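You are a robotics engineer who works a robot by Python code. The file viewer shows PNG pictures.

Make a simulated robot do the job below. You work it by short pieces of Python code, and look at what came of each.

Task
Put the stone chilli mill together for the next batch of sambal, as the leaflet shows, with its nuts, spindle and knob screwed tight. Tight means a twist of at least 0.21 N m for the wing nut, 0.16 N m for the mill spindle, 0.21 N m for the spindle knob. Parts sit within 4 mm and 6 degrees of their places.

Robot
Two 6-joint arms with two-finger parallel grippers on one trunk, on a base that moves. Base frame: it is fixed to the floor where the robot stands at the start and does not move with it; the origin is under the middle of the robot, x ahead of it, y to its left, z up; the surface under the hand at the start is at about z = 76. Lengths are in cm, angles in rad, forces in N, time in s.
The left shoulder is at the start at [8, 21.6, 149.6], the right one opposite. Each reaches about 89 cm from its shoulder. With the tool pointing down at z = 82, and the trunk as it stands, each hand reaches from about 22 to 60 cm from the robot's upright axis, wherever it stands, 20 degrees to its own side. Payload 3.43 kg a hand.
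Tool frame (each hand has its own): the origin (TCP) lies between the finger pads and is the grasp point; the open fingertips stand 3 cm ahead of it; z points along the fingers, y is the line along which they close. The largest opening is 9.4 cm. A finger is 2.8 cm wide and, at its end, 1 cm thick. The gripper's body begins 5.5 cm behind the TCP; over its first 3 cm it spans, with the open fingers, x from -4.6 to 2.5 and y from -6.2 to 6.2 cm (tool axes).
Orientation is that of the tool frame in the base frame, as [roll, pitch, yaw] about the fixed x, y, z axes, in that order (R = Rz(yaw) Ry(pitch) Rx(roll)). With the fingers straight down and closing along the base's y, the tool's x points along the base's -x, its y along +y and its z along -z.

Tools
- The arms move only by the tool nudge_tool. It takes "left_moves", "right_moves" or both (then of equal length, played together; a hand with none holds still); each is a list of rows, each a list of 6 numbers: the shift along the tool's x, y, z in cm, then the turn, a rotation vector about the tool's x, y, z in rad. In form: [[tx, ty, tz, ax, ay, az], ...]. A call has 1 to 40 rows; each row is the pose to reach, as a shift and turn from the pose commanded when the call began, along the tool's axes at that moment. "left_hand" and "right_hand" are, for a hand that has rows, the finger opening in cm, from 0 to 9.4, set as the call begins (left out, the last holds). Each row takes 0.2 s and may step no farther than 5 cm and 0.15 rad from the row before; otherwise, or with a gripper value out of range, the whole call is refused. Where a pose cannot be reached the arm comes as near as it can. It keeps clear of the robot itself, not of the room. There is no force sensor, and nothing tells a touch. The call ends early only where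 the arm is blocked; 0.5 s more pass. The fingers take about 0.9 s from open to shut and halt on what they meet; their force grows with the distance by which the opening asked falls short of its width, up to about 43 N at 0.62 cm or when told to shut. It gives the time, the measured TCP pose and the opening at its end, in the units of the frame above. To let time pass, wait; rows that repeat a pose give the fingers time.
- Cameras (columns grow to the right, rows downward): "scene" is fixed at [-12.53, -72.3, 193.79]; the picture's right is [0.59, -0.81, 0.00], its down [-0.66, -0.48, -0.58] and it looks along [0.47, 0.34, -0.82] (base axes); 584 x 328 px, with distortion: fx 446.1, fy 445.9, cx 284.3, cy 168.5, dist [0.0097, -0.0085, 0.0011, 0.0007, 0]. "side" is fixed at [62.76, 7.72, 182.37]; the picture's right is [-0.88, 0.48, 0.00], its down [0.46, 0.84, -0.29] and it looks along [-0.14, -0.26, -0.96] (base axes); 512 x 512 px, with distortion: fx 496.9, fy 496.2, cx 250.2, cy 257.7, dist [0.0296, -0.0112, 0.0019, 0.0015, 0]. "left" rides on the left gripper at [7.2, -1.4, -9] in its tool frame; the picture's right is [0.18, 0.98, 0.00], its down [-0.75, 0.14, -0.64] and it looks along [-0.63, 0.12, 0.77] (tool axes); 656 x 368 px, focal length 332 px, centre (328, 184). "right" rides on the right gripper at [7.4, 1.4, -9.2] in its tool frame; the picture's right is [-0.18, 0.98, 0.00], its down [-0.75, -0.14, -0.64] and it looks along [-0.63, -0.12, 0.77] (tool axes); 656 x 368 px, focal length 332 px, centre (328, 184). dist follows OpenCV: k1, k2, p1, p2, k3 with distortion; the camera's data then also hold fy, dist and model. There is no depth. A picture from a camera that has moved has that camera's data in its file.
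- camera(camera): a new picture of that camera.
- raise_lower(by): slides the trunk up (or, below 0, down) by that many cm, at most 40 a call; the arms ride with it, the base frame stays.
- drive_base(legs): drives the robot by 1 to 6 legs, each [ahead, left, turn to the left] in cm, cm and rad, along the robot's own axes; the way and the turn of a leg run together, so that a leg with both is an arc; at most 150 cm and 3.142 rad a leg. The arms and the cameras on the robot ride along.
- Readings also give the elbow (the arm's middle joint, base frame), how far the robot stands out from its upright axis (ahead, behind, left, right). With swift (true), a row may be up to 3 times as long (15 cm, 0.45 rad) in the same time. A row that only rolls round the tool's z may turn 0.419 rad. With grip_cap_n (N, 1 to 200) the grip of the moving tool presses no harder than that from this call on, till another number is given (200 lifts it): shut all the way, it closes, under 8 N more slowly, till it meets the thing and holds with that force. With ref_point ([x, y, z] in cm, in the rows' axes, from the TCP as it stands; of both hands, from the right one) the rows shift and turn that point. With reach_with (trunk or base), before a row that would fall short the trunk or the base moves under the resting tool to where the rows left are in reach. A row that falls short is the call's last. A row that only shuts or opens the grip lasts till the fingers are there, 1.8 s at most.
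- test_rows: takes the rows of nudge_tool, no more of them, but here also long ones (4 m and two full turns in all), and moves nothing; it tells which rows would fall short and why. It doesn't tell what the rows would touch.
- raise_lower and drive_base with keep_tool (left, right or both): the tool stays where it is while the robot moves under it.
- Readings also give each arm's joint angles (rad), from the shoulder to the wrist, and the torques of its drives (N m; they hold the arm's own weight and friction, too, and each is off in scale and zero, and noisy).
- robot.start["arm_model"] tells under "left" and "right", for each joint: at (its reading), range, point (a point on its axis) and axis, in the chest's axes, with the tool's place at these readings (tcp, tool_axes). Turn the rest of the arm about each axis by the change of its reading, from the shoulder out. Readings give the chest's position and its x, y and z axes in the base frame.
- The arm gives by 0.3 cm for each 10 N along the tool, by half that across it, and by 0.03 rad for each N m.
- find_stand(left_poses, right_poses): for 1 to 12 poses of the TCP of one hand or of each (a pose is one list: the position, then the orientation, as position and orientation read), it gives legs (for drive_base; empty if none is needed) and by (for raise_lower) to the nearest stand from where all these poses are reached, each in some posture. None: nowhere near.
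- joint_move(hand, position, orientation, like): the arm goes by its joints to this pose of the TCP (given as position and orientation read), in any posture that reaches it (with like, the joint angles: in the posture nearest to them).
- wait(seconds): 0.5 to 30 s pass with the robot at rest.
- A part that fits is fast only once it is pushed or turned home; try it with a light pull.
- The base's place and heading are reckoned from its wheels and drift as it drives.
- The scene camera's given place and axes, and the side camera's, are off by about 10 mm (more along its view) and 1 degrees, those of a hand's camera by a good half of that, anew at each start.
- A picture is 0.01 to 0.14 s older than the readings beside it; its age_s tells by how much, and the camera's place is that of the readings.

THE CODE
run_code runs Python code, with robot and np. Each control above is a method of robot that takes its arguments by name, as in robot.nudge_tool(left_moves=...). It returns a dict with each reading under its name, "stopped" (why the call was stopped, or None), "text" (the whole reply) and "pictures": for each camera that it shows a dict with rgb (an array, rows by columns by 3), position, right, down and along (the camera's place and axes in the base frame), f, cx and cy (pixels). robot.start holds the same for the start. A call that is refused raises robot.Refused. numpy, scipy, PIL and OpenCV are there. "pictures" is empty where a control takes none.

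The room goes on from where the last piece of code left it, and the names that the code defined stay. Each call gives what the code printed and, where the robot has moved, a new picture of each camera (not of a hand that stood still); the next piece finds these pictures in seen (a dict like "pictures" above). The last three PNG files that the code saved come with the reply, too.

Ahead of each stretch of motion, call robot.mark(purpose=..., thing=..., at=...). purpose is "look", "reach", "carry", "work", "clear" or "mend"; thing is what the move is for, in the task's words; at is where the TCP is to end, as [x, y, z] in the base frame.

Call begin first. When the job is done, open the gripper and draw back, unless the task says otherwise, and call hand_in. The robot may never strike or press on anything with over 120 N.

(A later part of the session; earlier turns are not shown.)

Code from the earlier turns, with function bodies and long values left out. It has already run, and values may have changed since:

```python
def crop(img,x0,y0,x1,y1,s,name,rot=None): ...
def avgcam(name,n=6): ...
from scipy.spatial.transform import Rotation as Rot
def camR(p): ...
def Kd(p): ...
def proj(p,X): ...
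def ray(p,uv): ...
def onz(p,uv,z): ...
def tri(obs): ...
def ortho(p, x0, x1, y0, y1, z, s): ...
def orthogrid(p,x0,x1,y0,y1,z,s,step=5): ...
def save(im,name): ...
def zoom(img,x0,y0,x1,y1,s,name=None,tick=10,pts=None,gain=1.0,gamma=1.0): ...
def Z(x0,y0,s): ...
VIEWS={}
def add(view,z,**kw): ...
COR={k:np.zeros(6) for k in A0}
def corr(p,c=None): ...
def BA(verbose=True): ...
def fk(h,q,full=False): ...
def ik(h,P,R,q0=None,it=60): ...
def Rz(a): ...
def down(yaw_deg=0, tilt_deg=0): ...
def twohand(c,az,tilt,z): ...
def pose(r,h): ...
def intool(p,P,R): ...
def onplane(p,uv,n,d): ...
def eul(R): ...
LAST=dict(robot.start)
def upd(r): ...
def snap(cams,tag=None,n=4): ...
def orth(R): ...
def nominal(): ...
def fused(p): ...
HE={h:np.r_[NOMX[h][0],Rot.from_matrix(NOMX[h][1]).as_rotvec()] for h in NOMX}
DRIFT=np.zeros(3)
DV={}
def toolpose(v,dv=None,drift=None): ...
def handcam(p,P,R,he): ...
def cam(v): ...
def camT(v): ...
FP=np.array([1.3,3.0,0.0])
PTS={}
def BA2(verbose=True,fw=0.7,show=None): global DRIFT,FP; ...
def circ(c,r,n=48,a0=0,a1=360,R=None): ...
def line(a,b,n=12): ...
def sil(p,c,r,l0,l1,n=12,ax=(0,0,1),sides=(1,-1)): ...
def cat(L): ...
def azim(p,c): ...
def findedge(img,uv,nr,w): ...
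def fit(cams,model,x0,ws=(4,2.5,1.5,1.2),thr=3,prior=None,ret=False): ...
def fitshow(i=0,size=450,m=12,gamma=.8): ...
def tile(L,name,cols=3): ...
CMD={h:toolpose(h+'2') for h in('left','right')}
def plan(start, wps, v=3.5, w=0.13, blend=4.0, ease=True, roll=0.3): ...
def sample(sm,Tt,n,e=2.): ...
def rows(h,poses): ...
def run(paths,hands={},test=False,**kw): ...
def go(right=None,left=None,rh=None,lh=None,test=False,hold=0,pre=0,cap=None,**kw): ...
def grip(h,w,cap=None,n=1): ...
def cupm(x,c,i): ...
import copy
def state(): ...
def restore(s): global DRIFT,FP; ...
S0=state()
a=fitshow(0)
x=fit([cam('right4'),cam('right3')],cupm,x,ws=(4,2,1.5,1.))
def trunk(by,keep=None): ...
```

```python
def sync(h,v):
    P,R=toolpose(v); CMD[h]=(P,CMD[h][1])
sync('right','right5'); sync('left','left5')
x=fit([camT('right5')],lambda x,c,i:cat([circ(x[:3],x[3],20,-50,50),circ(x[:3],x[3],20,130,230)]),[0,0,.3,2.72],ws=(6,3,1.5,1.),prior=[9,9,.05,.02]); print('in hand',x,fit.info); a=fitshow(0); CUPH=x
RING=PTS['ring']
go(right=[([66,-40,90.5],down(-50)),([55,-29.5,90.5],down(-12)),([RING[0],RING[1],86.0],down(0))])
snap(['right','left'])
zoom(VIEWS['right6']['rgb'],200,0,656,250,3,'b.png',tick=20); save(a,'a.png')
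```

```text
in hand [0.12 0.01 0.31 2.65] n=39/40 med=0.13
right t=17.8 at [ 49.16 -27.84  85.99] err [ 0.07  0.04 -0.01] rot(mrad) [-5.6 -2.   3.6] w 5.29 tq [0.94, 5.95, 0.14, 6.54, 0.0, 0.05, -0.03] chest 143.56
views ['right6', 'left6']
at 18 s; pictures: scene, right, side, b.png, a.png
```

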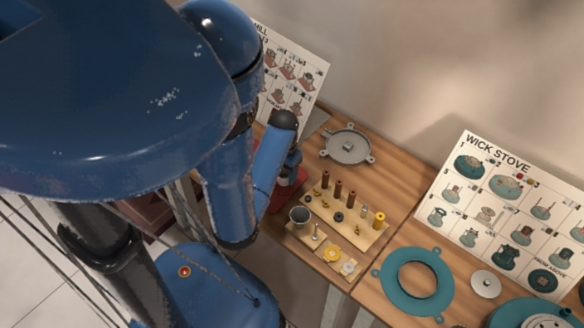

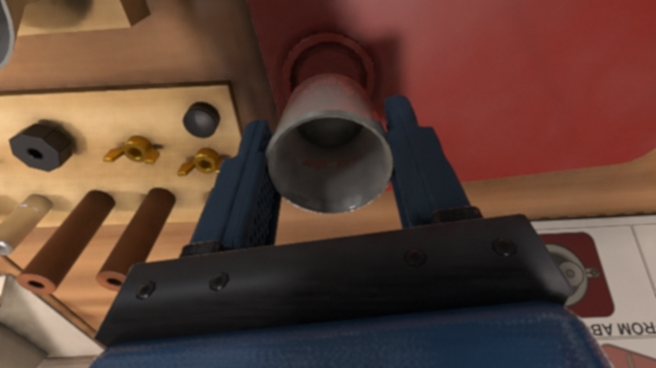

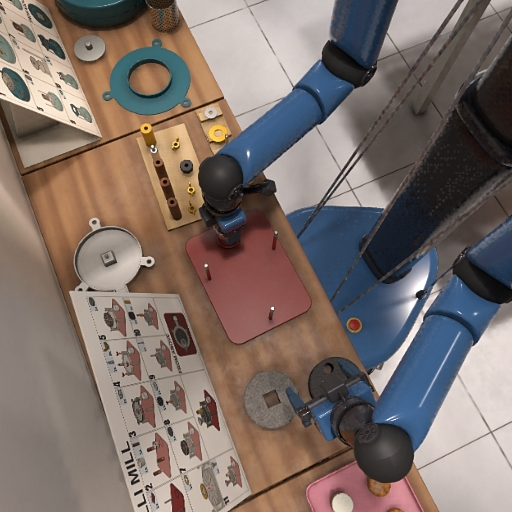

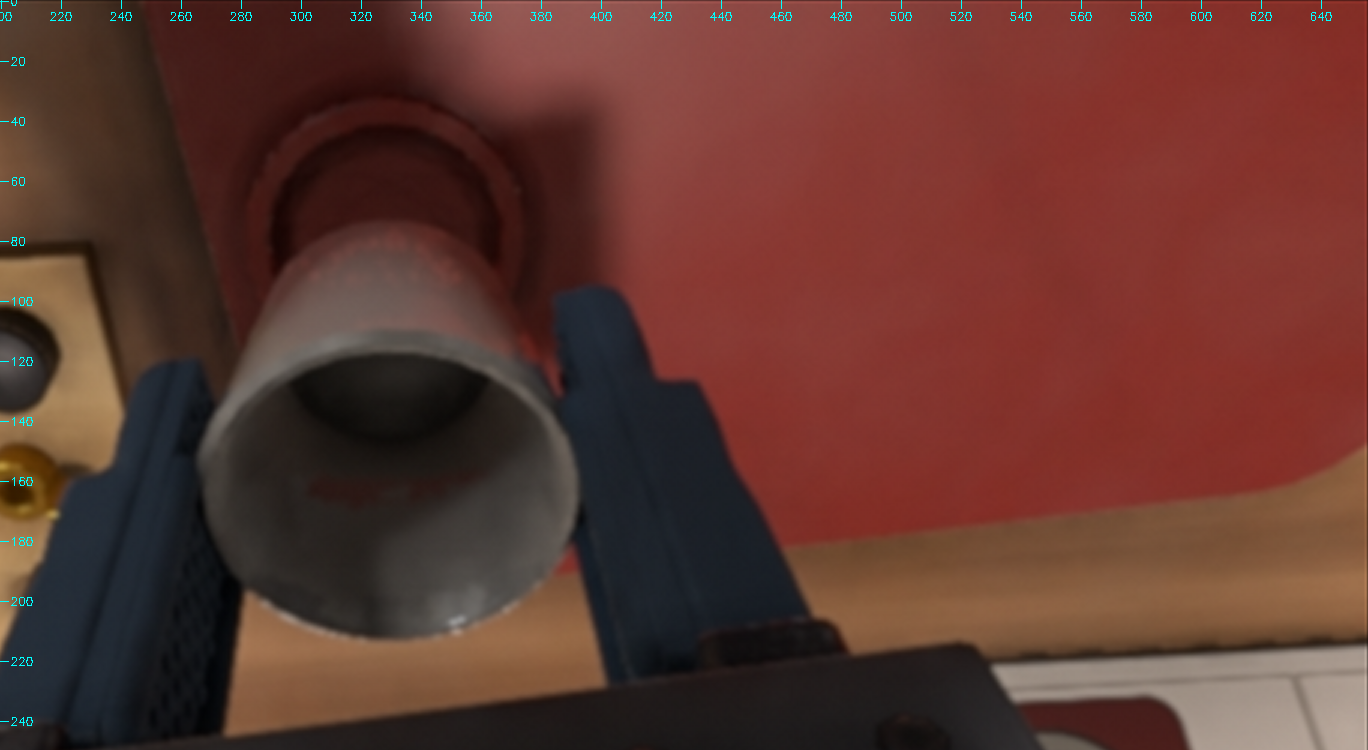

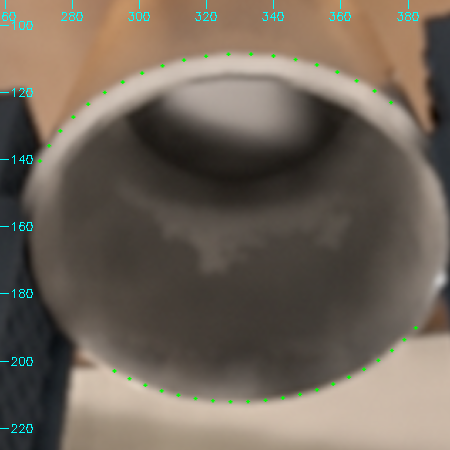

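```python
zoom(VIEWS['right6']['rgb'],0,70,260,310,5.2,'a.png',gamma=.75)
zoom(VIEWS['left6']['rgb'],225,75,385,235,7,'b.png',gamma=.8)
x=fit([cam('right6')],lambda x,c,i:circ(x[:3],x[3],30,80,280),[RING[0],RING[1],77.3,2.3],ws=(6,3,1.5,1.),thr=1.5,prior=[9,9,.001,.5]); print('ring',x,fit.info); a=fitshow(0,gamma=.5)
x=fit([camT('right6')],lambda x,c,i:cat([circ(x[:3],x[3],20,-50,50),circ(x[:3],x[3],20,130,230)]),CUPH,ws=(3,1.5,1.),prior=[9,9,.05,.02]); print('in hand',x,fit.info); b=fitshow(0)
x=fit([camT('right6')],lambda x,c,i:circ(x[:3],x[3],30,-55,55),[.1,0,4.55,2.1],ws=(6,3,1.5,1.),prior=[9,9,.001,.5]); print('foot',x,fit.info); tile([a,b,fitshow(0,gamma=.6)],'c.png')
```

```text
ring [ 49.09 -27.86  77.3    2.33] n=28/30 med=0.10
in hand [ 0.12 -0.02  0.3   2.66] n=34/40 med=0.18
foot [0.21 0.03 4.55 2.18] n=30/30 med=0.09
at 18 s; pictures: a.png, b.png, c.png
```

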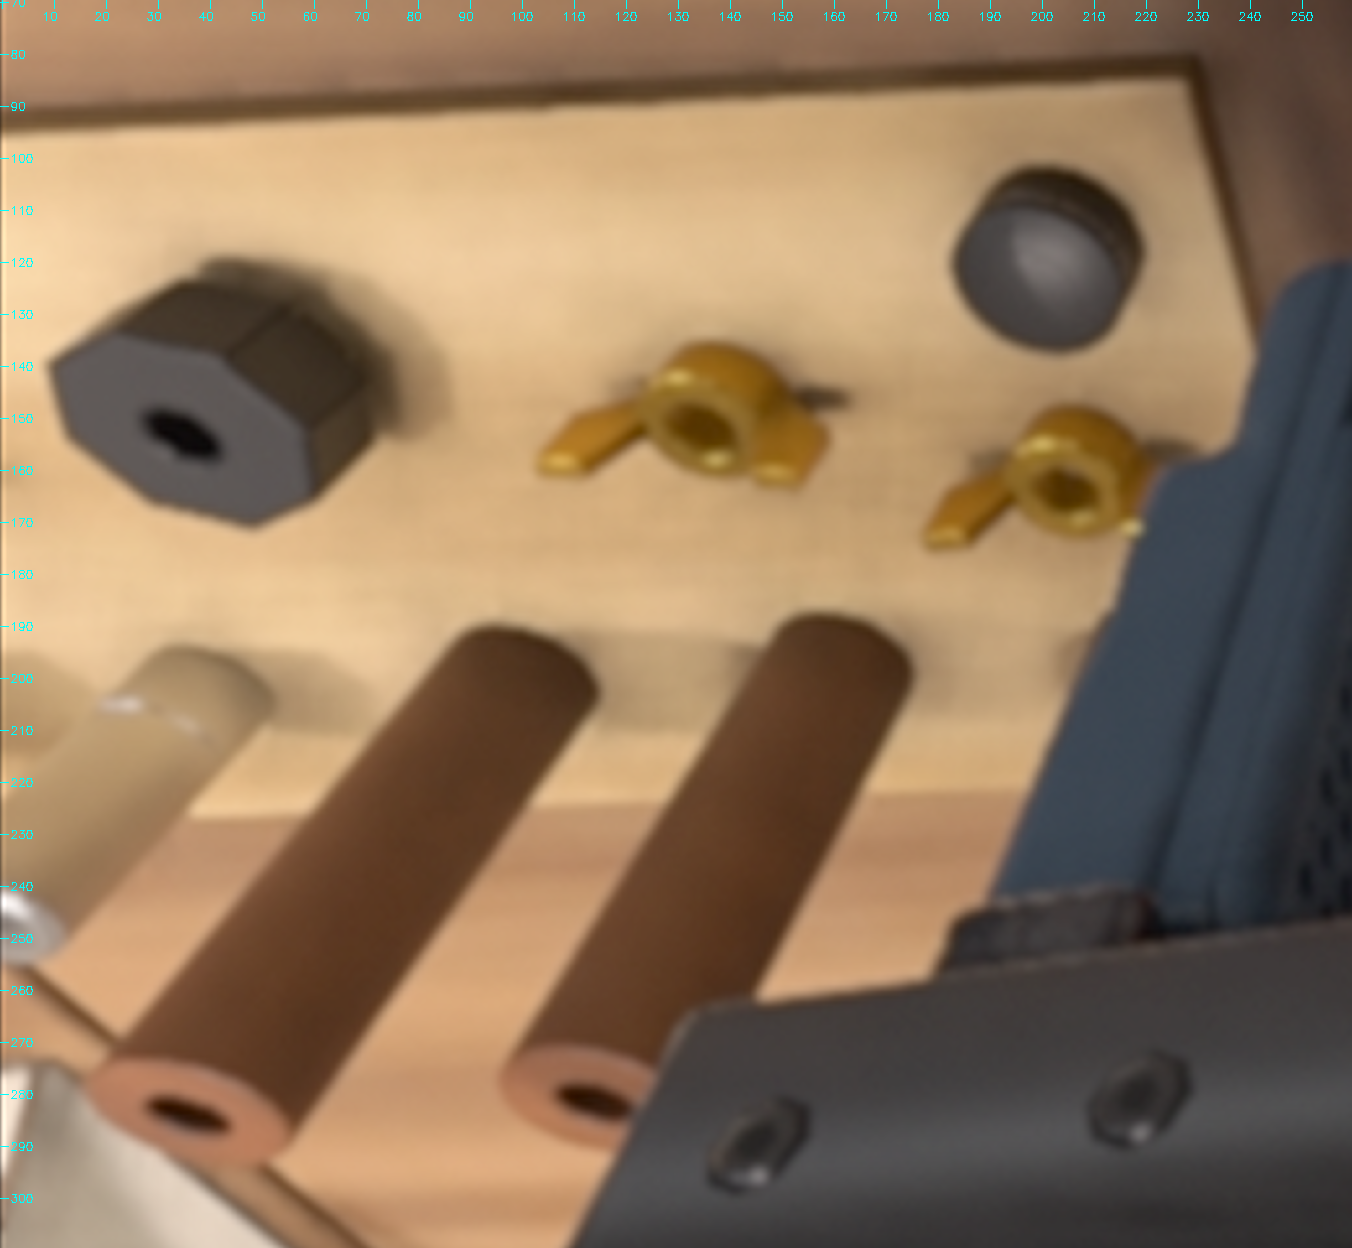

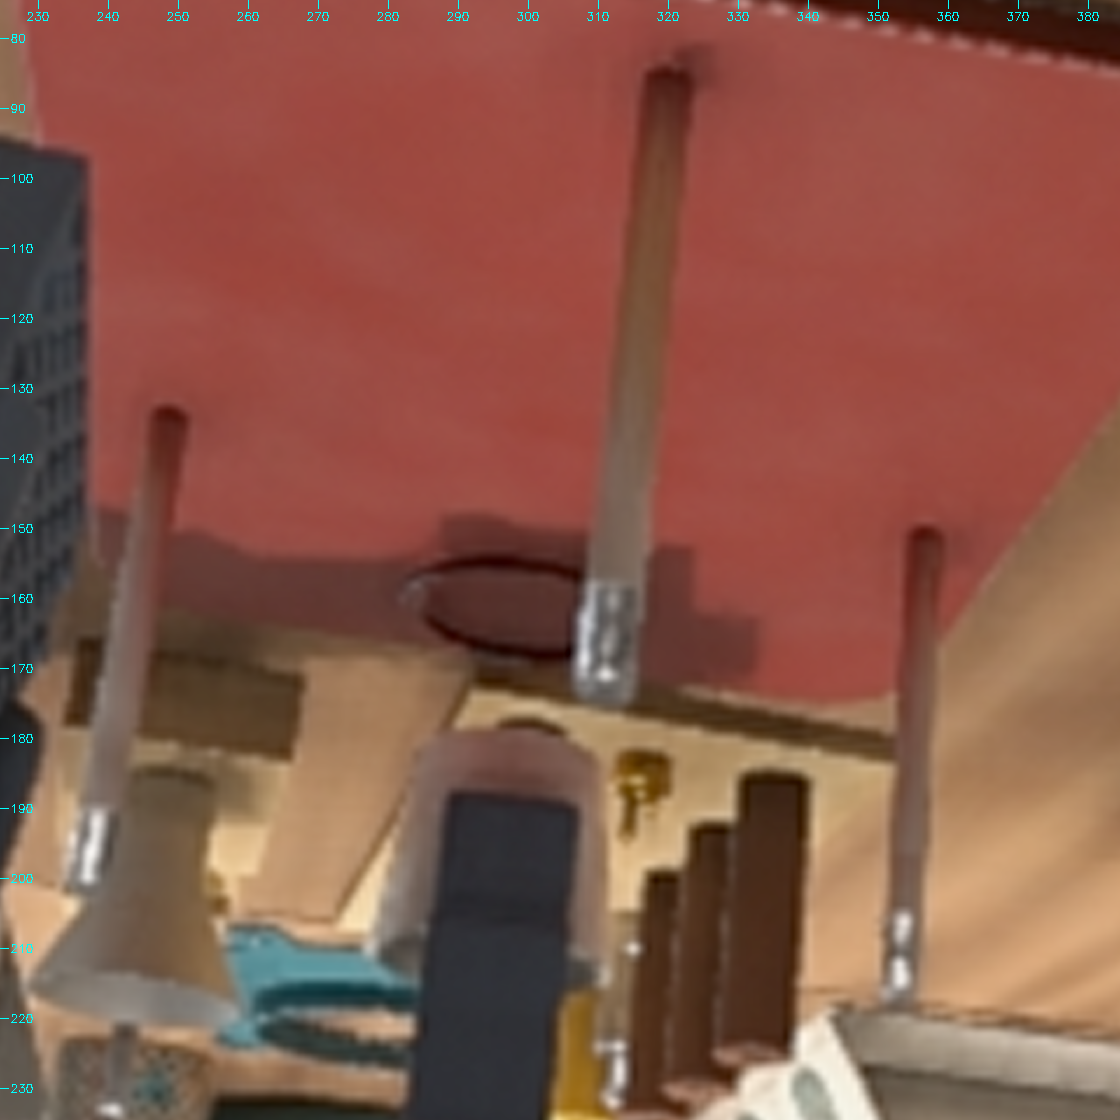

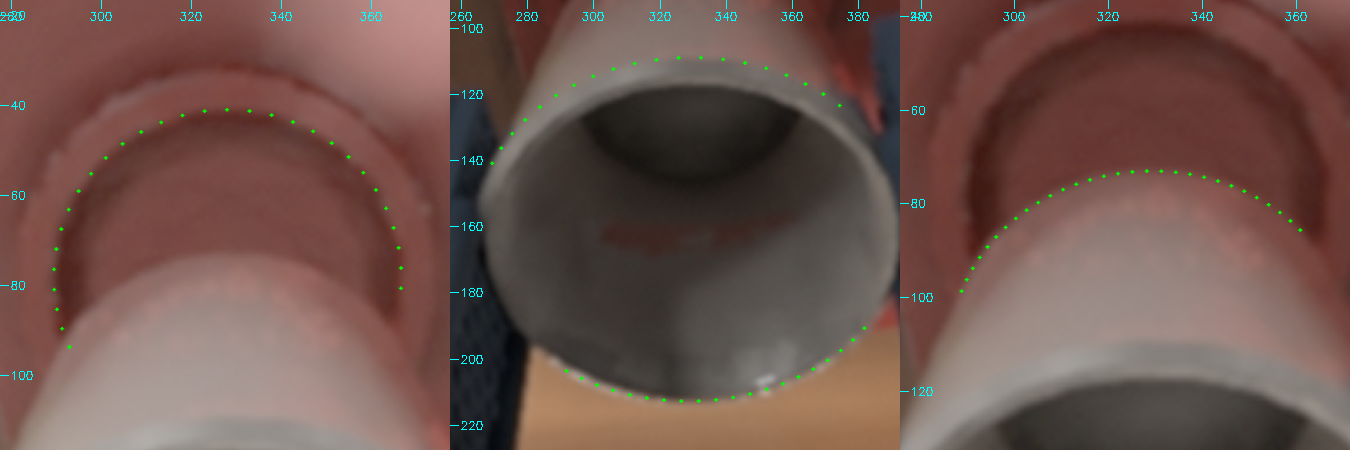

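```python
nominal()
add('right6',Z(0,70,5.2),slC=(188,1114),slB=(596,1101),knob=(183,436),nut2=(702,427),nut1=(1070,489),bNL=(1188,77))
add('left6',Z(225,75,7),postL=(604,698),postF=(899,998),postN=(87,887),bNL=(473,688))
BA2(show=['postF','postL','postN','bNL','bFR','slB','slC','stv','lfBR','knob'])
def postm(x,c,i):
    L=[]
    for k in range(3):
        if k in VIS[i]:
            C=np.r_[x[2*k:2*k+2],0]; L.append(sil(c,C,x[6],x[7]+.6,84.5,16)); a=azim(c,C); L.append(circ(C+[0,0,x[7]],x[6],7,a-50,a+50))
    return cat(L)
vs=['left3','left6','right0','left0','side3']; VIS=[(0,1,2),(0,1,2),(0,),(0,),(0,1,2)]
x=fit([cam(v) for v in vs],postm,np.r_[PTS['postF'][:2],PTS['postL'][:2],PTS['postN'][:2],.38,77.1],ws=(2,1.5,1.)); print(x,fit.info); POSTFIT=x
tile([fitshow(i) for i in range(5)],'a.png')
x=fit([cam(v) for v in('right6','left3','right0')],lambda x,c,i:circ(x[:3],x[3],30,*[(80,280),(130,230),(-70,70)][i]),[49.09,-27.86,77.3,2.33],ws=(2,1.5,1.),thr=1.5); print('ring',x,fit.info)
tile([fitshow(i,gamma=.6) for i in range(3)],'b.png')
```

```text
left [  8.48  -2.24 -10.5 ] +- [0.06 0.03 0.08] [ 0.79 -0.02 -0.41] +- [0.09 0.1  0.08]
right [  8.37   1.4  -10.63] +- [0.06 0.04 0.08] [ 0.62  0.06 -0.19] +- [0.14 0.13 0.08]
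drift [ 0.07 -0.01  0.02] finger [1.37 3.01 0.11]
bad [('left1', 'stud', [-0.1, -0.9]), ('right0', 'stud', [0.2, 1.0]), ('side0', 'stud', [0.2, -1.0])] rms 0.7207212425069636
fing [-0.14  0.75  0.03 -0.31 -0.3   0.13 -0.29 -0.42  0.32 -0.26  0.5   0.34 -0.36 -0.6  -0.47 -0.34  0.32  0.49 -0.19  0.38]
bFR [ 56.76 -60.4   76.91] [0.05 0.04 0.11] | bNL [ 48.35 -34.05  76.84] [0.04 0.04 0.1 ] | knob [ 49.65 -47.23  78.98] [0.05 0.05 0.1 ] | lfBR [ 64.38 -21.39  76.5 ] [0.05 0.05 0.11] | postF [ 56.96 -21.13  87.17] [0.04 0.04 0.09] | postL [49.61 -7.45 87.15] [0.04 0.08 0.07] | postN [ 41.42 -20.76  87.12] [0.06 0.1  0.1 ] | slB [ 56.16 -42.68  84.86] [0.05 0.04 0.1 ] | slC [ 55.49 -47.64  84.86] [0.06 0.05 0.1 ] | stv [ 63.78 -64.5   76.56] [0.04 0.05 0.11] | 
[ 56.99 -21.14  49.61  -7.46  41.42 -20.76   0.38  77.14] n=425/429 med=0.17
ring [ 49.06 -27.84  77.52   2.37] n=79/90 med=0.08
at 18 s; pictures: a.png, b.png
```

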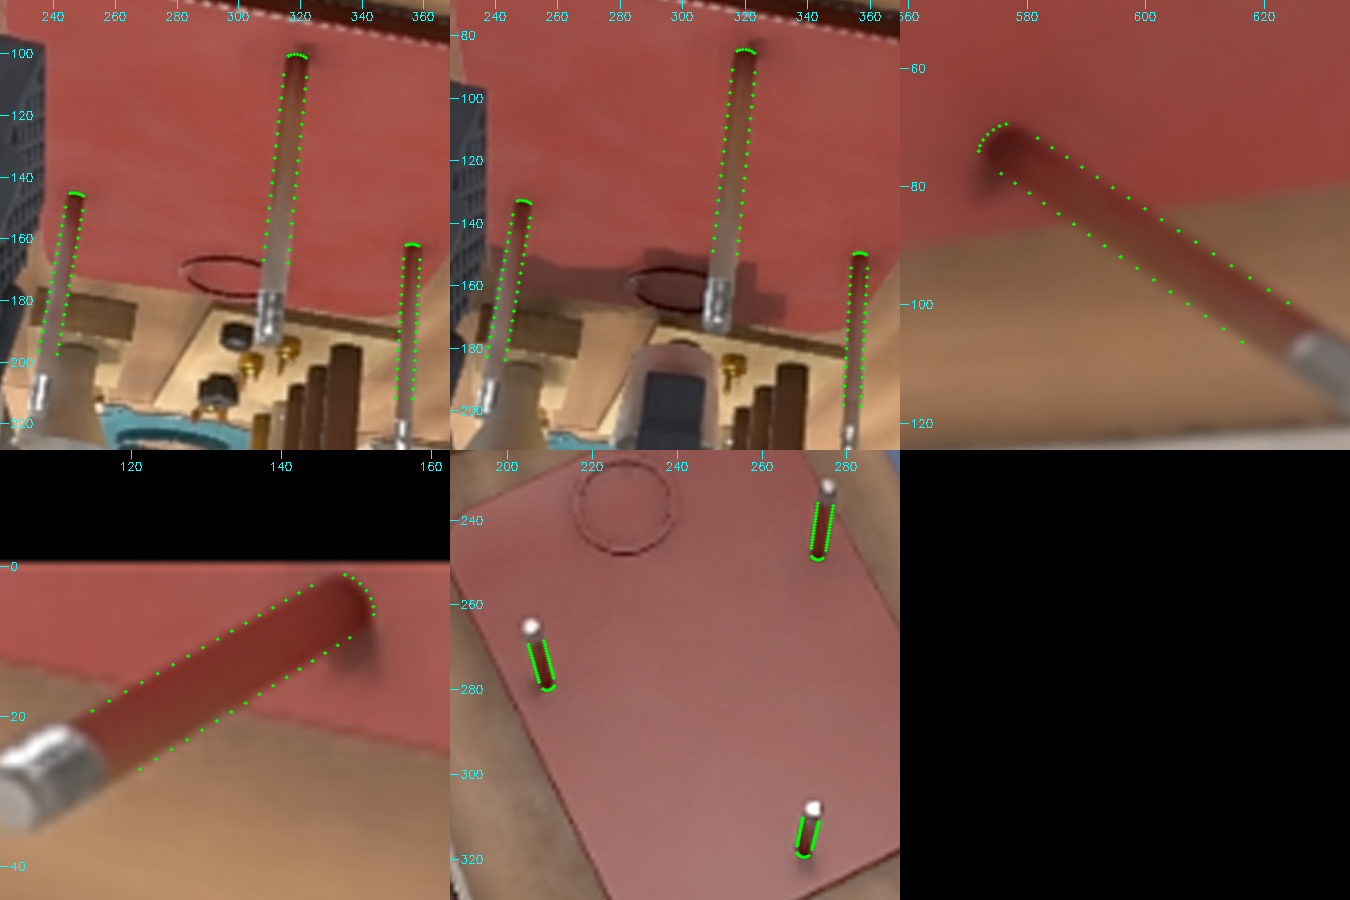

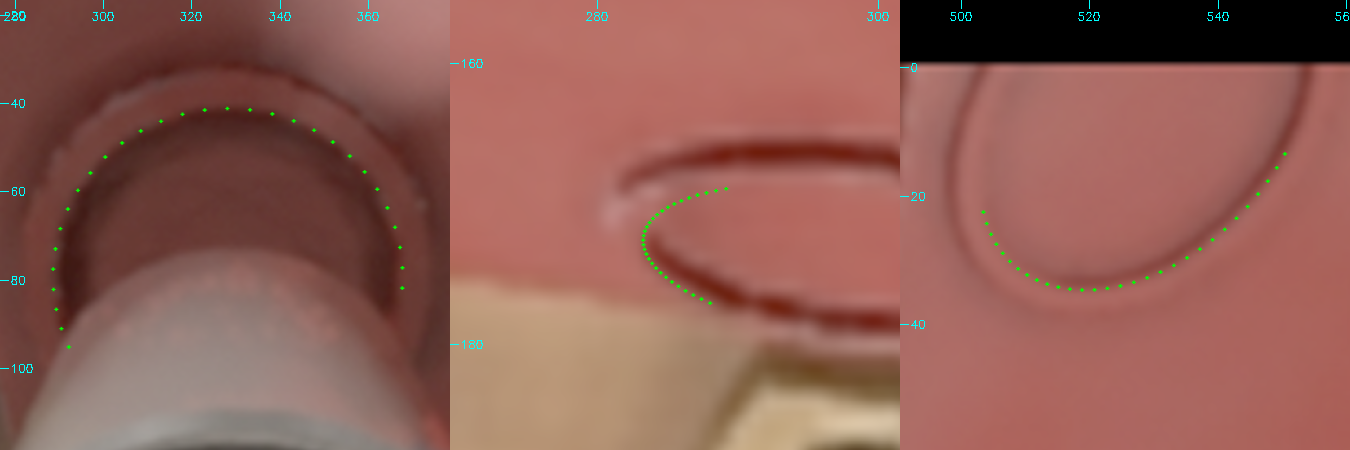

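```python
RING=np.array([49.06,-27.85,77.15])
P,R=toolpose('right6'); e=P-CMD['right'][0]; print('bias',e)
go(right=[(np.array([RING[0]+.15-e[0],RING[1]-e[1],81.8]),down(0))],v=1.2)
robot.mark(purpose='clear',thing='cup',at=[49.2,-27.9,86])
grip('right',6.6)
go(right=[([49.2,-27.9,86.0],down(0))],v=2.5)
robot.mark(purpose='reach',thing='spacer sleeve',at=[56.83,-37.72,84.2])
go(right=[([50,-29,89.3],down(0)),([56.83,-37.72,89.3],down(0))],rh=3.8)
snap(['right','left','side'])
```

```text
bias [0.19 0.06 0.05]
right t=19.5 at [ 49.15 -27.9   82.2 ] err [0.13 0.01 0.4 ] rot(mrad) [-3.6 -2.   1.6] w 5.29 tq [-0.22, 3.18, 0.01, 3.83, 0.11, 0.61, 0.08] chest 143.55
right t=20.4 at [ 49.03 -27.91  81.82] err [ 0.01 -0.    0.02] rot(mrad) [-3.6 -2.   1.6] w 6.6 tq [-0.45, 5.72, -0.07, 5.99, -0.08, -0.02, 0.07] chest 143.54
right t=21.5 at [ 49.05 -27.96  86.13] err [-0.15 -0.06  0.13] rot(mrad) [-3.6 -2.   1.6] w 6.6 tq [0.78, 5.94, 0.04, 6.11, -0.08, 0.01, 0.01] chest 143.54
right t=23.4 at [ 56.97 -37.73  89.34] err [ 0.14 -0.01  0.04] rot(mrad) [1.6 4.  5.6] w 4.45 tq [-0.36, 8.8, 0.21, 6.53, 0.01, -0.11, 0.06] chest 143.54
views ['right7', 'left7', 'side7']
at 23 s; pictures: scene, right, side
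```

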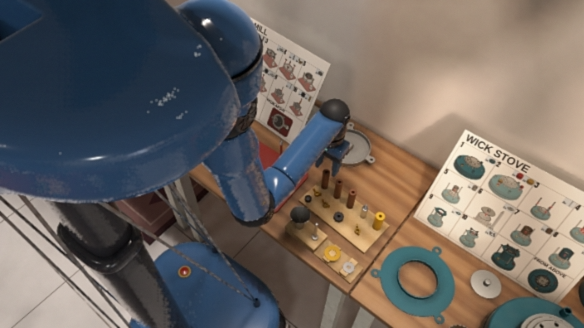

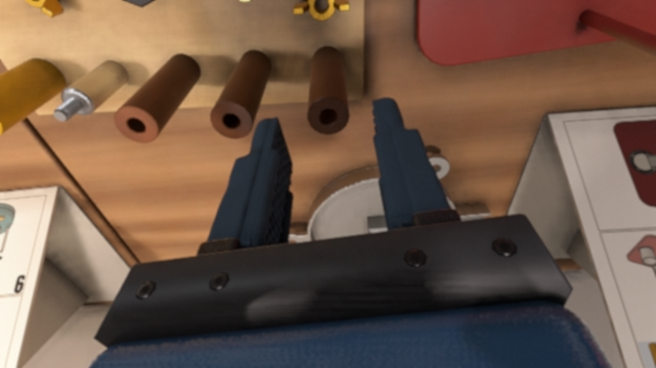

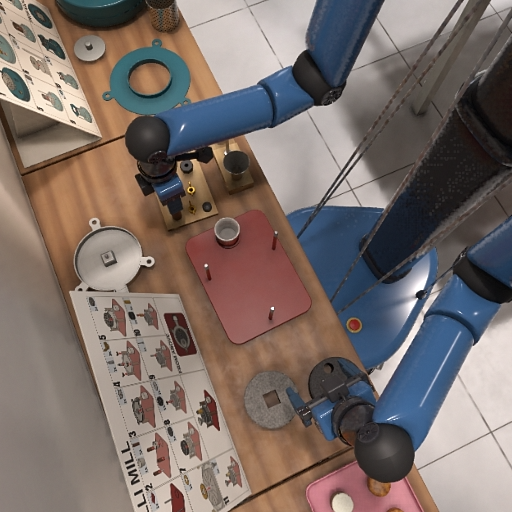

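```python
c=cam('left7')
ov=[proj(c,circ([49.06,-27.85,77.15+4.3],2.68,40)[0]),proj(c,circ([49.06,-27.85,77.15],2.12,40)[0]),proj(c,circ([49.06,-27.85,77.52],2.7,40)[0])]
a=zoom(c['rgb'],270,145,330,205,11,None,gamma=.8); b=zoom(c['rgb'],270,145,330,205,11,None,pts=ov,gamma=.8)
save(np.hstack([a,b]),'a.png')
x=fit([cam('side7')],cupm,[49.06,-27.85,81.45,2.74],ws=(2,1.5,1.),prior=[9,9,.001,.5]); print(x,fit.info); a=fitshow(0)
x=fit([cam('side3')],cupm,[49.06,-27.85,77.5,2.37],ws=(1.5,1.),thr=1,prior=[9,9,.001,.5]); print(x,fit.info); tile([a,fitshow(0)],'b.png')
zoom(VIEWS['right7']['rgb'],20,0,420,170,3.5,'c.png',gamma=.7)
```

```text
[ 49.02 -28.07  81.45   2.75] n=48/48 med=0.06
[ 49.11 -27.72  77.5    2.55] n=48/48 med=0.18
at 23 s; pictures: a.png, b.png, c.png
```

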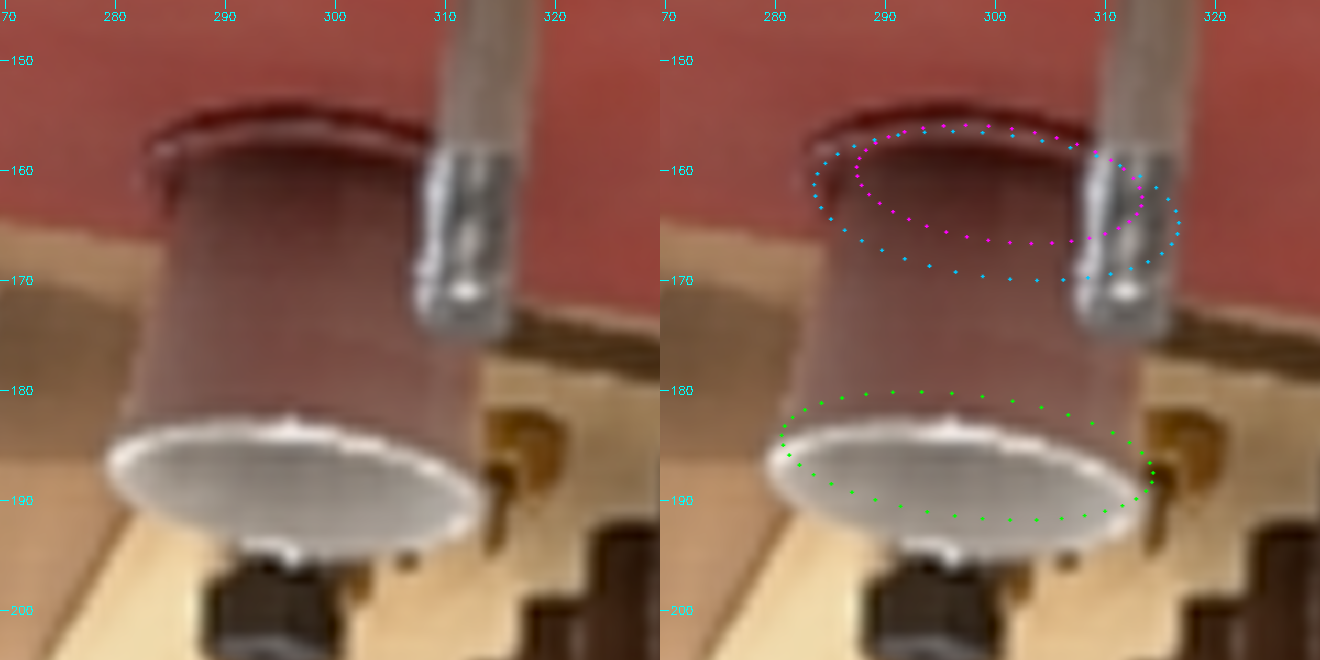

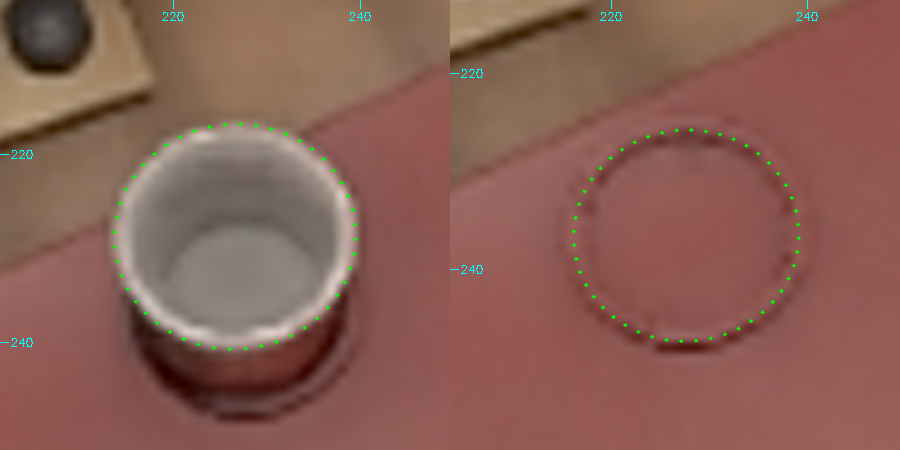

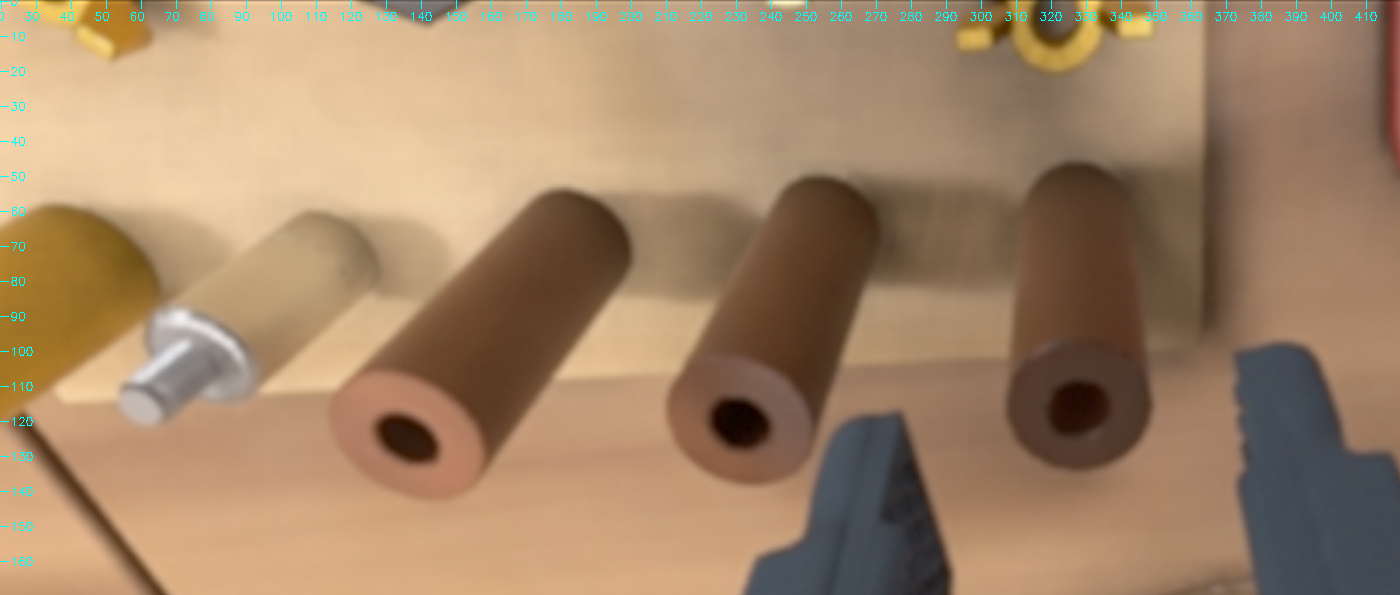

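```python
add('right7',Z(20,0,3.5),slC=(407,438),slB=(740,423),slA=(1078,407),spin=(141,405)); add('right7',lambda x,y:(x,y),lfBR=(548.5,113.5),stv=(58.5,186))
BA2(show=['slA','slB','slC','spin'])
def cupt(x,c,i): return circ(x[:3],x[3],48,R=Rot.from_rotvec([x[4],x[5],0]).as_matrix())
x=fit([cam('side7'),cam('left7')],cupt,[49.02,-27.9,81.95,2.72,0,0],ws=(2,1.5,1.)); print(x[:4],np.degrees(x[4:]),fit.info); a=fitshow(1)
u=Z(0,70,5.2)(1199,57); c=cam('right6'); print('board foot',onplane(c,u,[1,0,0],PTS['bNL'][0]),PTS['bNL'])
c=cam('left3'); zz=Z(210,50,5.5); top=onz(c,zz(600,212),77.15); print('plate edge',top,onplane(c,zz(606,176),[0,1,0],top[1]),onplane(c,zz(608,160),[0,1,0],top[1]))
zoom(VIEWS['left3']['rgb'],290,65,350,105,16,'b.png',gamma=.6); save(a,'a.png')
```

```text
left [  8.44  -2.23 -10.48] +- [0.06 0.03 0.08] [ 0.71 -0.09 -0.47] +- [0.09 0.1  0.07]
right [  8.31   1.44 -10.64] +- [0.05 0.03 0.08] [ 0.39  0.03 -0.26] +- [0.12 0.12 0.07]
drift [ 0.05 -0.03  0.06] finger [1.37 3.01 0.1 ]
bad [('left1', 'stud', [-0.1, -0.9]), ('right0', 'stud', [0.2, 1.1]), ('right3', 'stv', [0.1, -1.3]), ('side0', 'stud', [0.2, -1.0])] rms 0.7562214789666407
fing [-0.24  0.84  0.11 -0.31 -0.17  0.17 -0.27 -0.41  0.32 -0.26  0.39  0.27 -0.34 -0.64 -0.45 -0.34  0.33  0.48 -0.35  0.33]
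slA [ 56.87 -37.76  84.7 ] [0.07 0.04 0.14] | slB [ 56.15 -42.69  84.8 ] [0.04 0.04 0.09] | slC [ 55.48 -47.63  84.81] [0.04 0.04 0.09] | spin [ 54.84 -52.6   83.26] [0.04 0.03 0.09] | 
[ 49.01 -27.93  81.83   2.74] [-0.73 -0.58] n=96/96 med=0.15
board foot [ 48.32 -34.06  76.18] [ 48.32 -34.05  76.77]
plate edge [49.26 -5.02 77.15] [49.3  -5.02 76.38] [49.31 -5.02 76.03]
at 23 s; pictures: b.png, a.png
```

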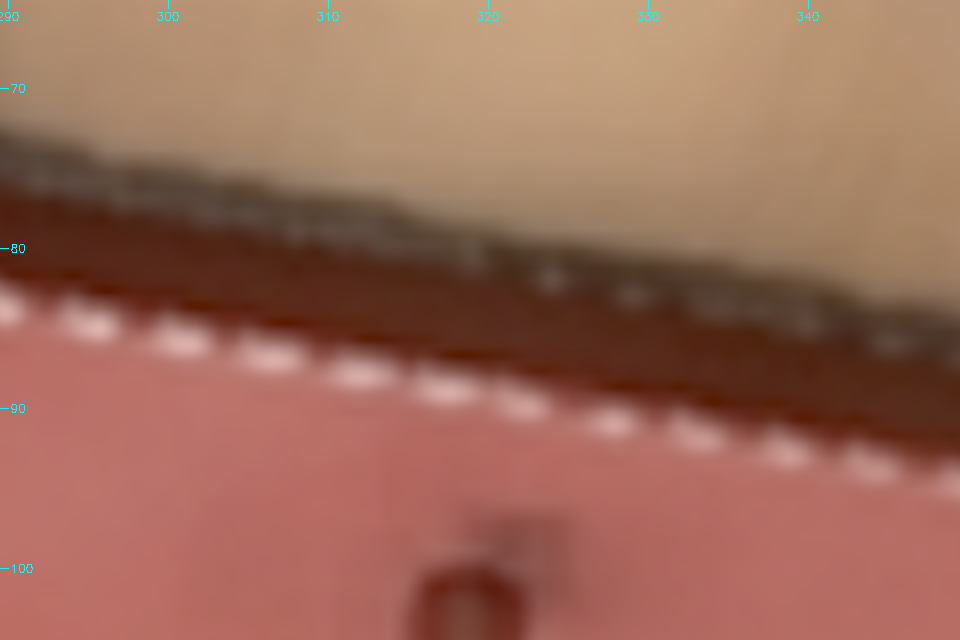

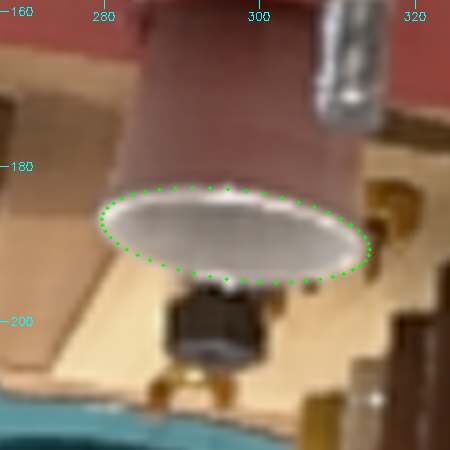

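```python
def slm(x,c,i):
    C=np.r_[x[:2],0]; a=azim(c,C)
    return cat([circ(C+[0,0,x[2]],x[3],30),circ(C+[0,0,x[2]],x[4],20),sil(c,C,x[3],x[5]+.5,x[2]-.5,12),circ(C+[0,0,x[5]],x[3],10,a-70,a+70)])
ims=[]; SL={}
for n in('slA','slB','slC'):
    x=fit([cam('right7')],slm,list(PTS[n][:2])+[84.8,1.1,.45,76.8],ws=(2,1.5,1.),thr=1.5,prior=[9,9,.01,1,1,9]); print(n,np.round(x,3),fit.info); ims.append(fitshow(0,gamma=.6)); SL[n]=x
tile(ims,'a.png'); np.set_printoptions(precision=3)
P,R=toolpose('right7'); print(P,P-CMD['right'][0],1e3*Rot.from_matrix(R@CMD['right'][1].T).as_rotvec(),DV['right7'])
```

```text
slA [ 56.82 -37.75  84.8    1.07   0.44  77.08] n=76/84 med=0.13
slB [ 56.16 -42.7   84.8    1.06   0.43  77.03] n=77/84 med=0.12
slC [ 55.49 -47.64  84.8    1.07   0.43  77.09] n=83/84 med=0.21
[ 56.987 -37.707  89.38 ] [0.157 0.013 0.08 ] [0.129 3.734 3.696] [ 0.04  -0.049  0.014 -0.    -0.    -0.001]
at 23 s; pictures: a.png
```

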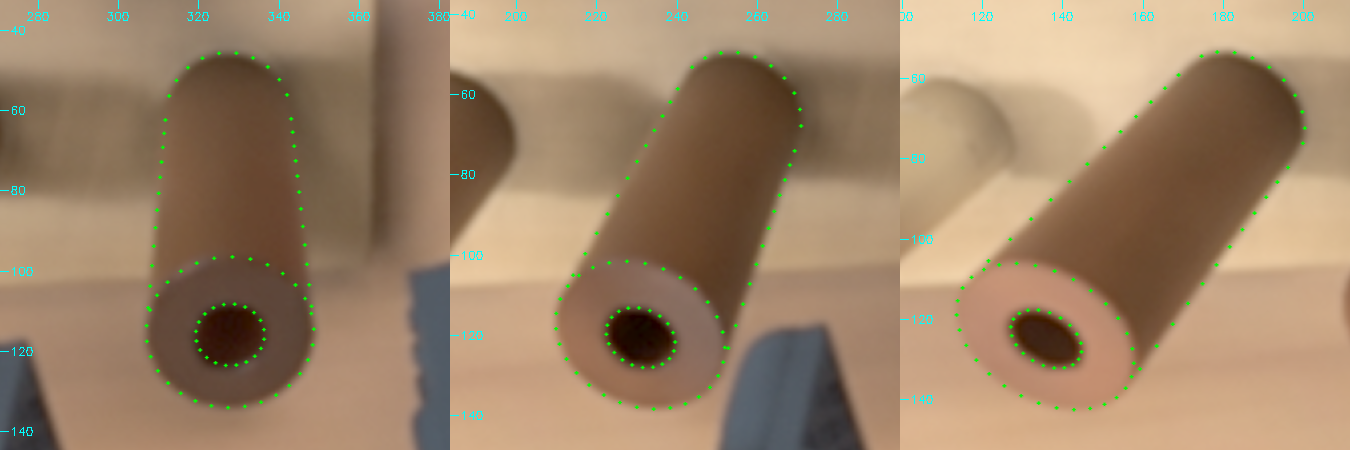

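```python
POST={'F':np.array([56.97,-21.14]),'L':np.array([49.60,-7.46]),'N':np.array([41.42,-20.77])}
go(right=[([SL['slA'][0]-.05,SL['slA'][1],84.3],down(0))],v=2,rh=3.8,cap=200)
grip('right',0,cap=20)
robot.mark(purpose='carry',thing='spacer sleeve',at=[56.97,-21.14,84.7])
go(right=[([56.8,-37.7,92],down(0)),([56.9,-30,96.3],down(0)),(np.r_[POST['F'],96.3],down(0)),(np.r_[POST['F'],95.4],down(0),1.)],blend=3)
snap(['right','left'])
```

```text
right t=25.0 at [ 56.83 -37.78  84.37] err [ 0.058 -0.031  0.07 ] rot(mrad) [0.6 4.  5.6] w 3.77 tq [0.67, 9.6, 0.4, 5.9, -0.06, 0.17, 0.03] chest 143.54
right t=26.4 at [ 56.94 -37.71  84.25] err [ 0.168  0.039 -0.05 ] rot(mrad) [0.6 6.  5.6] w 2.12 tq [0.06, 9.42, -0.1, 6.07, -0.05, 0.07, 0.01] chest 143.55
right t=29.0 at [ 57.02 -21.19  95.34] err [ 0.05 -0.05 -0.06] rot(mrad) [1.6 6.  5.6] w 2.12 tq [0.74, 11.48, 0.21, 5.89, -0.06, 0.18, -0.08] chest 143.54
views ['right8', 'left8']
at 29 s; pictures: scene, right, side
```

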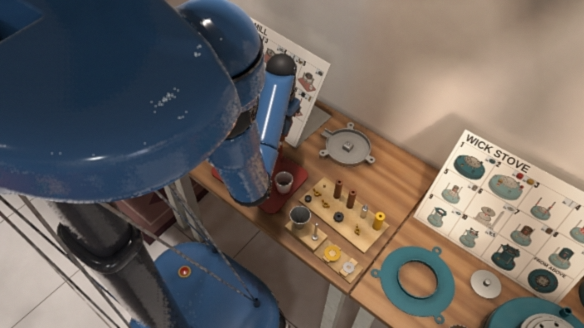

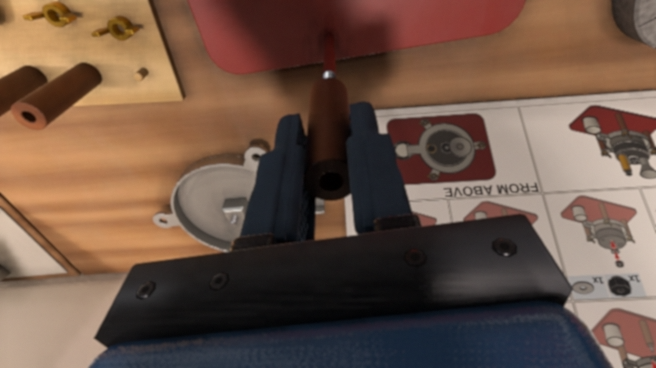

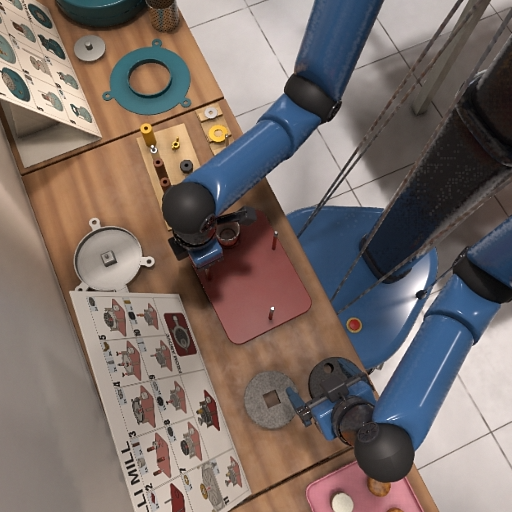

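```python
def postfit(vs,xy,z0=77.8,z1=84.5,r=.385):
    def m(x,c,i):
        C=np.r_[x[:2],0]; return sil(c,C,x[2],z0,z1,20)
    return m
def align(vr,vl,xy,zb,ztop,rr=1.08,zvis=84.5,show=True):
    cr,cl=cam(vr),cam(vl); P,R=toolpose(vr)
    xp=fit([cr,cl],lambda x,c,i:sil(c,np.r_[x[:2],0],x[2+i],77.9,[zvis,85.2][i],20),np.r_[xy,.385,.385],ws=(2,1.5,1.),thr=1.5); print('post',xp,fit.info); ims=[fitshow(0,gamma=.55),fitshow(1)]
    def m(x,c,i):
        ax=np.array([x[3],x[4],1]); C=x[:3]; a=azim(c,C)
        if i==0: return cat([sil(c,C,x[5],.3,3.6,12,ax),circ(C,x[5],10,a-70,a+70),circ(C+8*ax,.44,16)])
        return cat([sil(c,C,x[6],.2,ztop,10,ax),circ(C,x[6],10,a-60,a+60)])
    xs=fit([cr,cl],m,np.r_[P+R@[0,0,zb],0,0,rr,rr],ws=(2.5,1.5,1.),thr=1.,prior=[1,1,1,.02,.02,.05,.05]); print('sleeve',xs,fit.info); ims+=[fitshow(0,gamma=.5),fitshow(1)]
    tile(ims,'a.png',2); print('offset sleeve-post',xs[:2]-xp[:2],'in tool',R.T@(xs[:3]-P)); return xp,xs
xp,xs=align('right8','left8',POST['F'],7.5,1.6)
zoom(VIEWS['left8']['rgb'],325,195,385,255,12,'b.png',gamma=.8)
```

```text
post [ 56.895 -21.14    0.397   0.371] n=79/80 med=0.15
sleeve [ 56.973 -21.226  87.996  -0.009   0.001   1.04    1.036] n=74/80 med=0.17
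offset sleeve-post [ 0.078 -0.087] in tool [ 0.011 -0.005  7.307]
at 29 s; pictures: a.png, b.png
```

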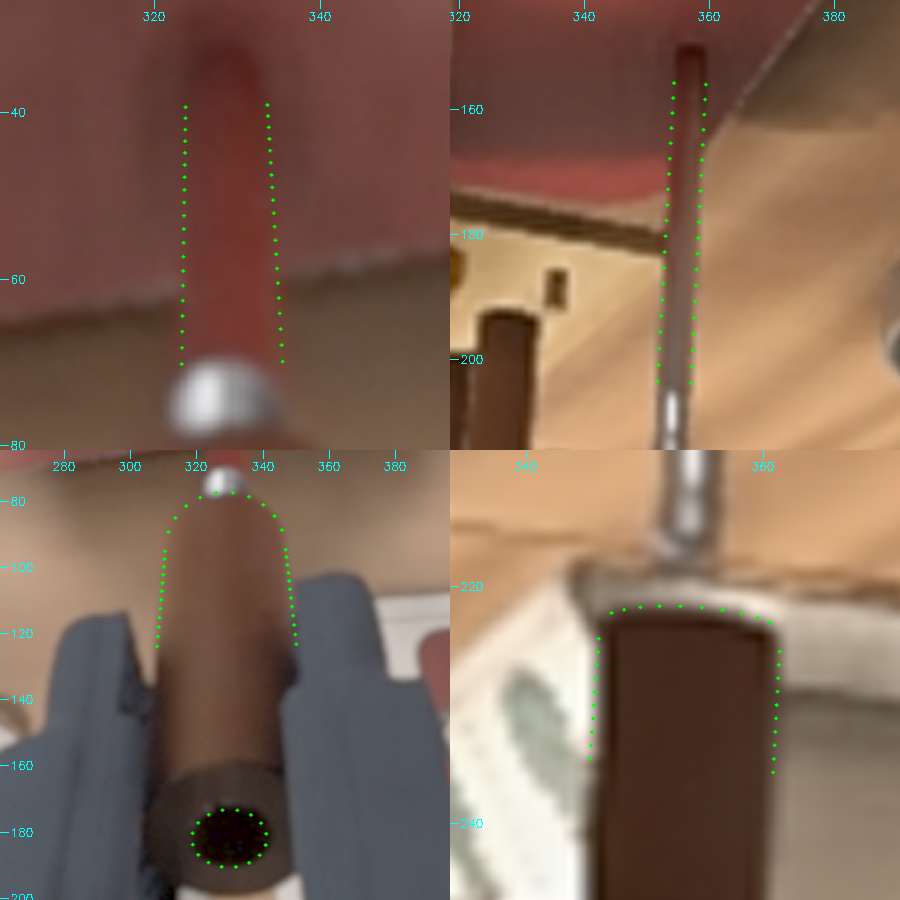

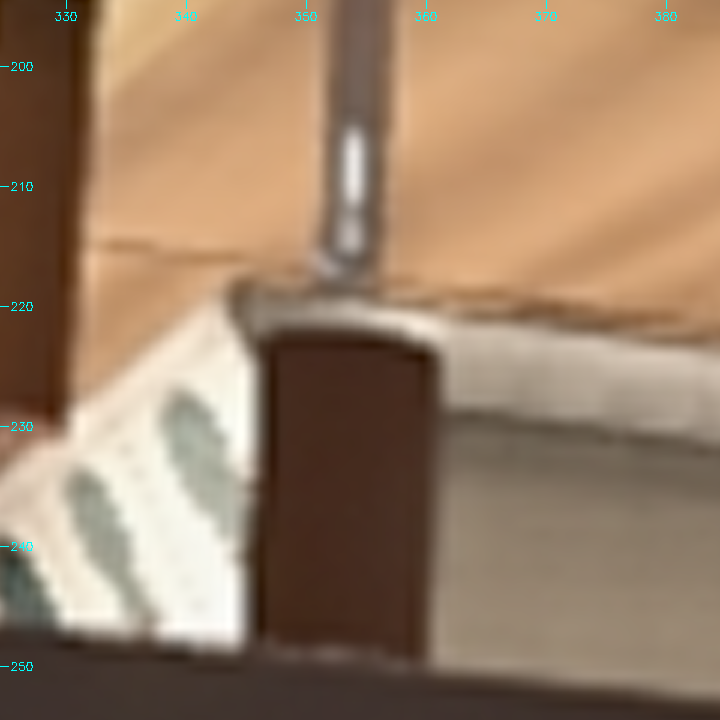

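```python
def rel(h,d,R=None): return (CMD[h][0]+np.array(d,float),CMD[h][1] if R is None else R)
def err(h): return pose(LAST,h)[0]-CMD[h][0]
go(right=[rel('right',[-.08,.08,-.4]),rel('right',[-.08,.08,-1.35])],v=.45,blend=.2)
if err('right')[2]<.2:
    go(right=[rel('right',[0,0,-4.5])],v=2)
    if err('right')[2]<.25:
        P=CMD['right'][0]; go(right=[([P[0],P[1],84.65],down(0))],v=2)
snap(['right','left'])
```

```text
right t=30.5 at [ 56.91 -21.1   94.06] err [ 0.02 -0.04  0.01] rot(mrad) [0.6 6.  5.6] w 2.12 tq [0.14, 10.91, 0.31, 5.98, -0.02, 0.18, 0.08] chest 143.54
right t=32.0 at [ 56.79 -21.11  89.54] err [-0.1  -0.05 -0.01] rot(mrad) [ 0.6 -4.   3.6] w 2.07 tq [0.07, 10.61, -0.18, 6.27, -0.07, 0.01, 0.0] chest 143.53
right t=33.3 at [ 56.94 -21.14  84.65] err [ 0.05 -0.08  0.  ] rot(mrad) [ 0.6 -5.   3.6] w 2.07 tq [-0.75, 8.96, 0.25, 6.02, 0.3, -0.27, 0.03] chest 143.53
views ['right9', 'left9']
at 33 s; pictures: scene, right, side
```

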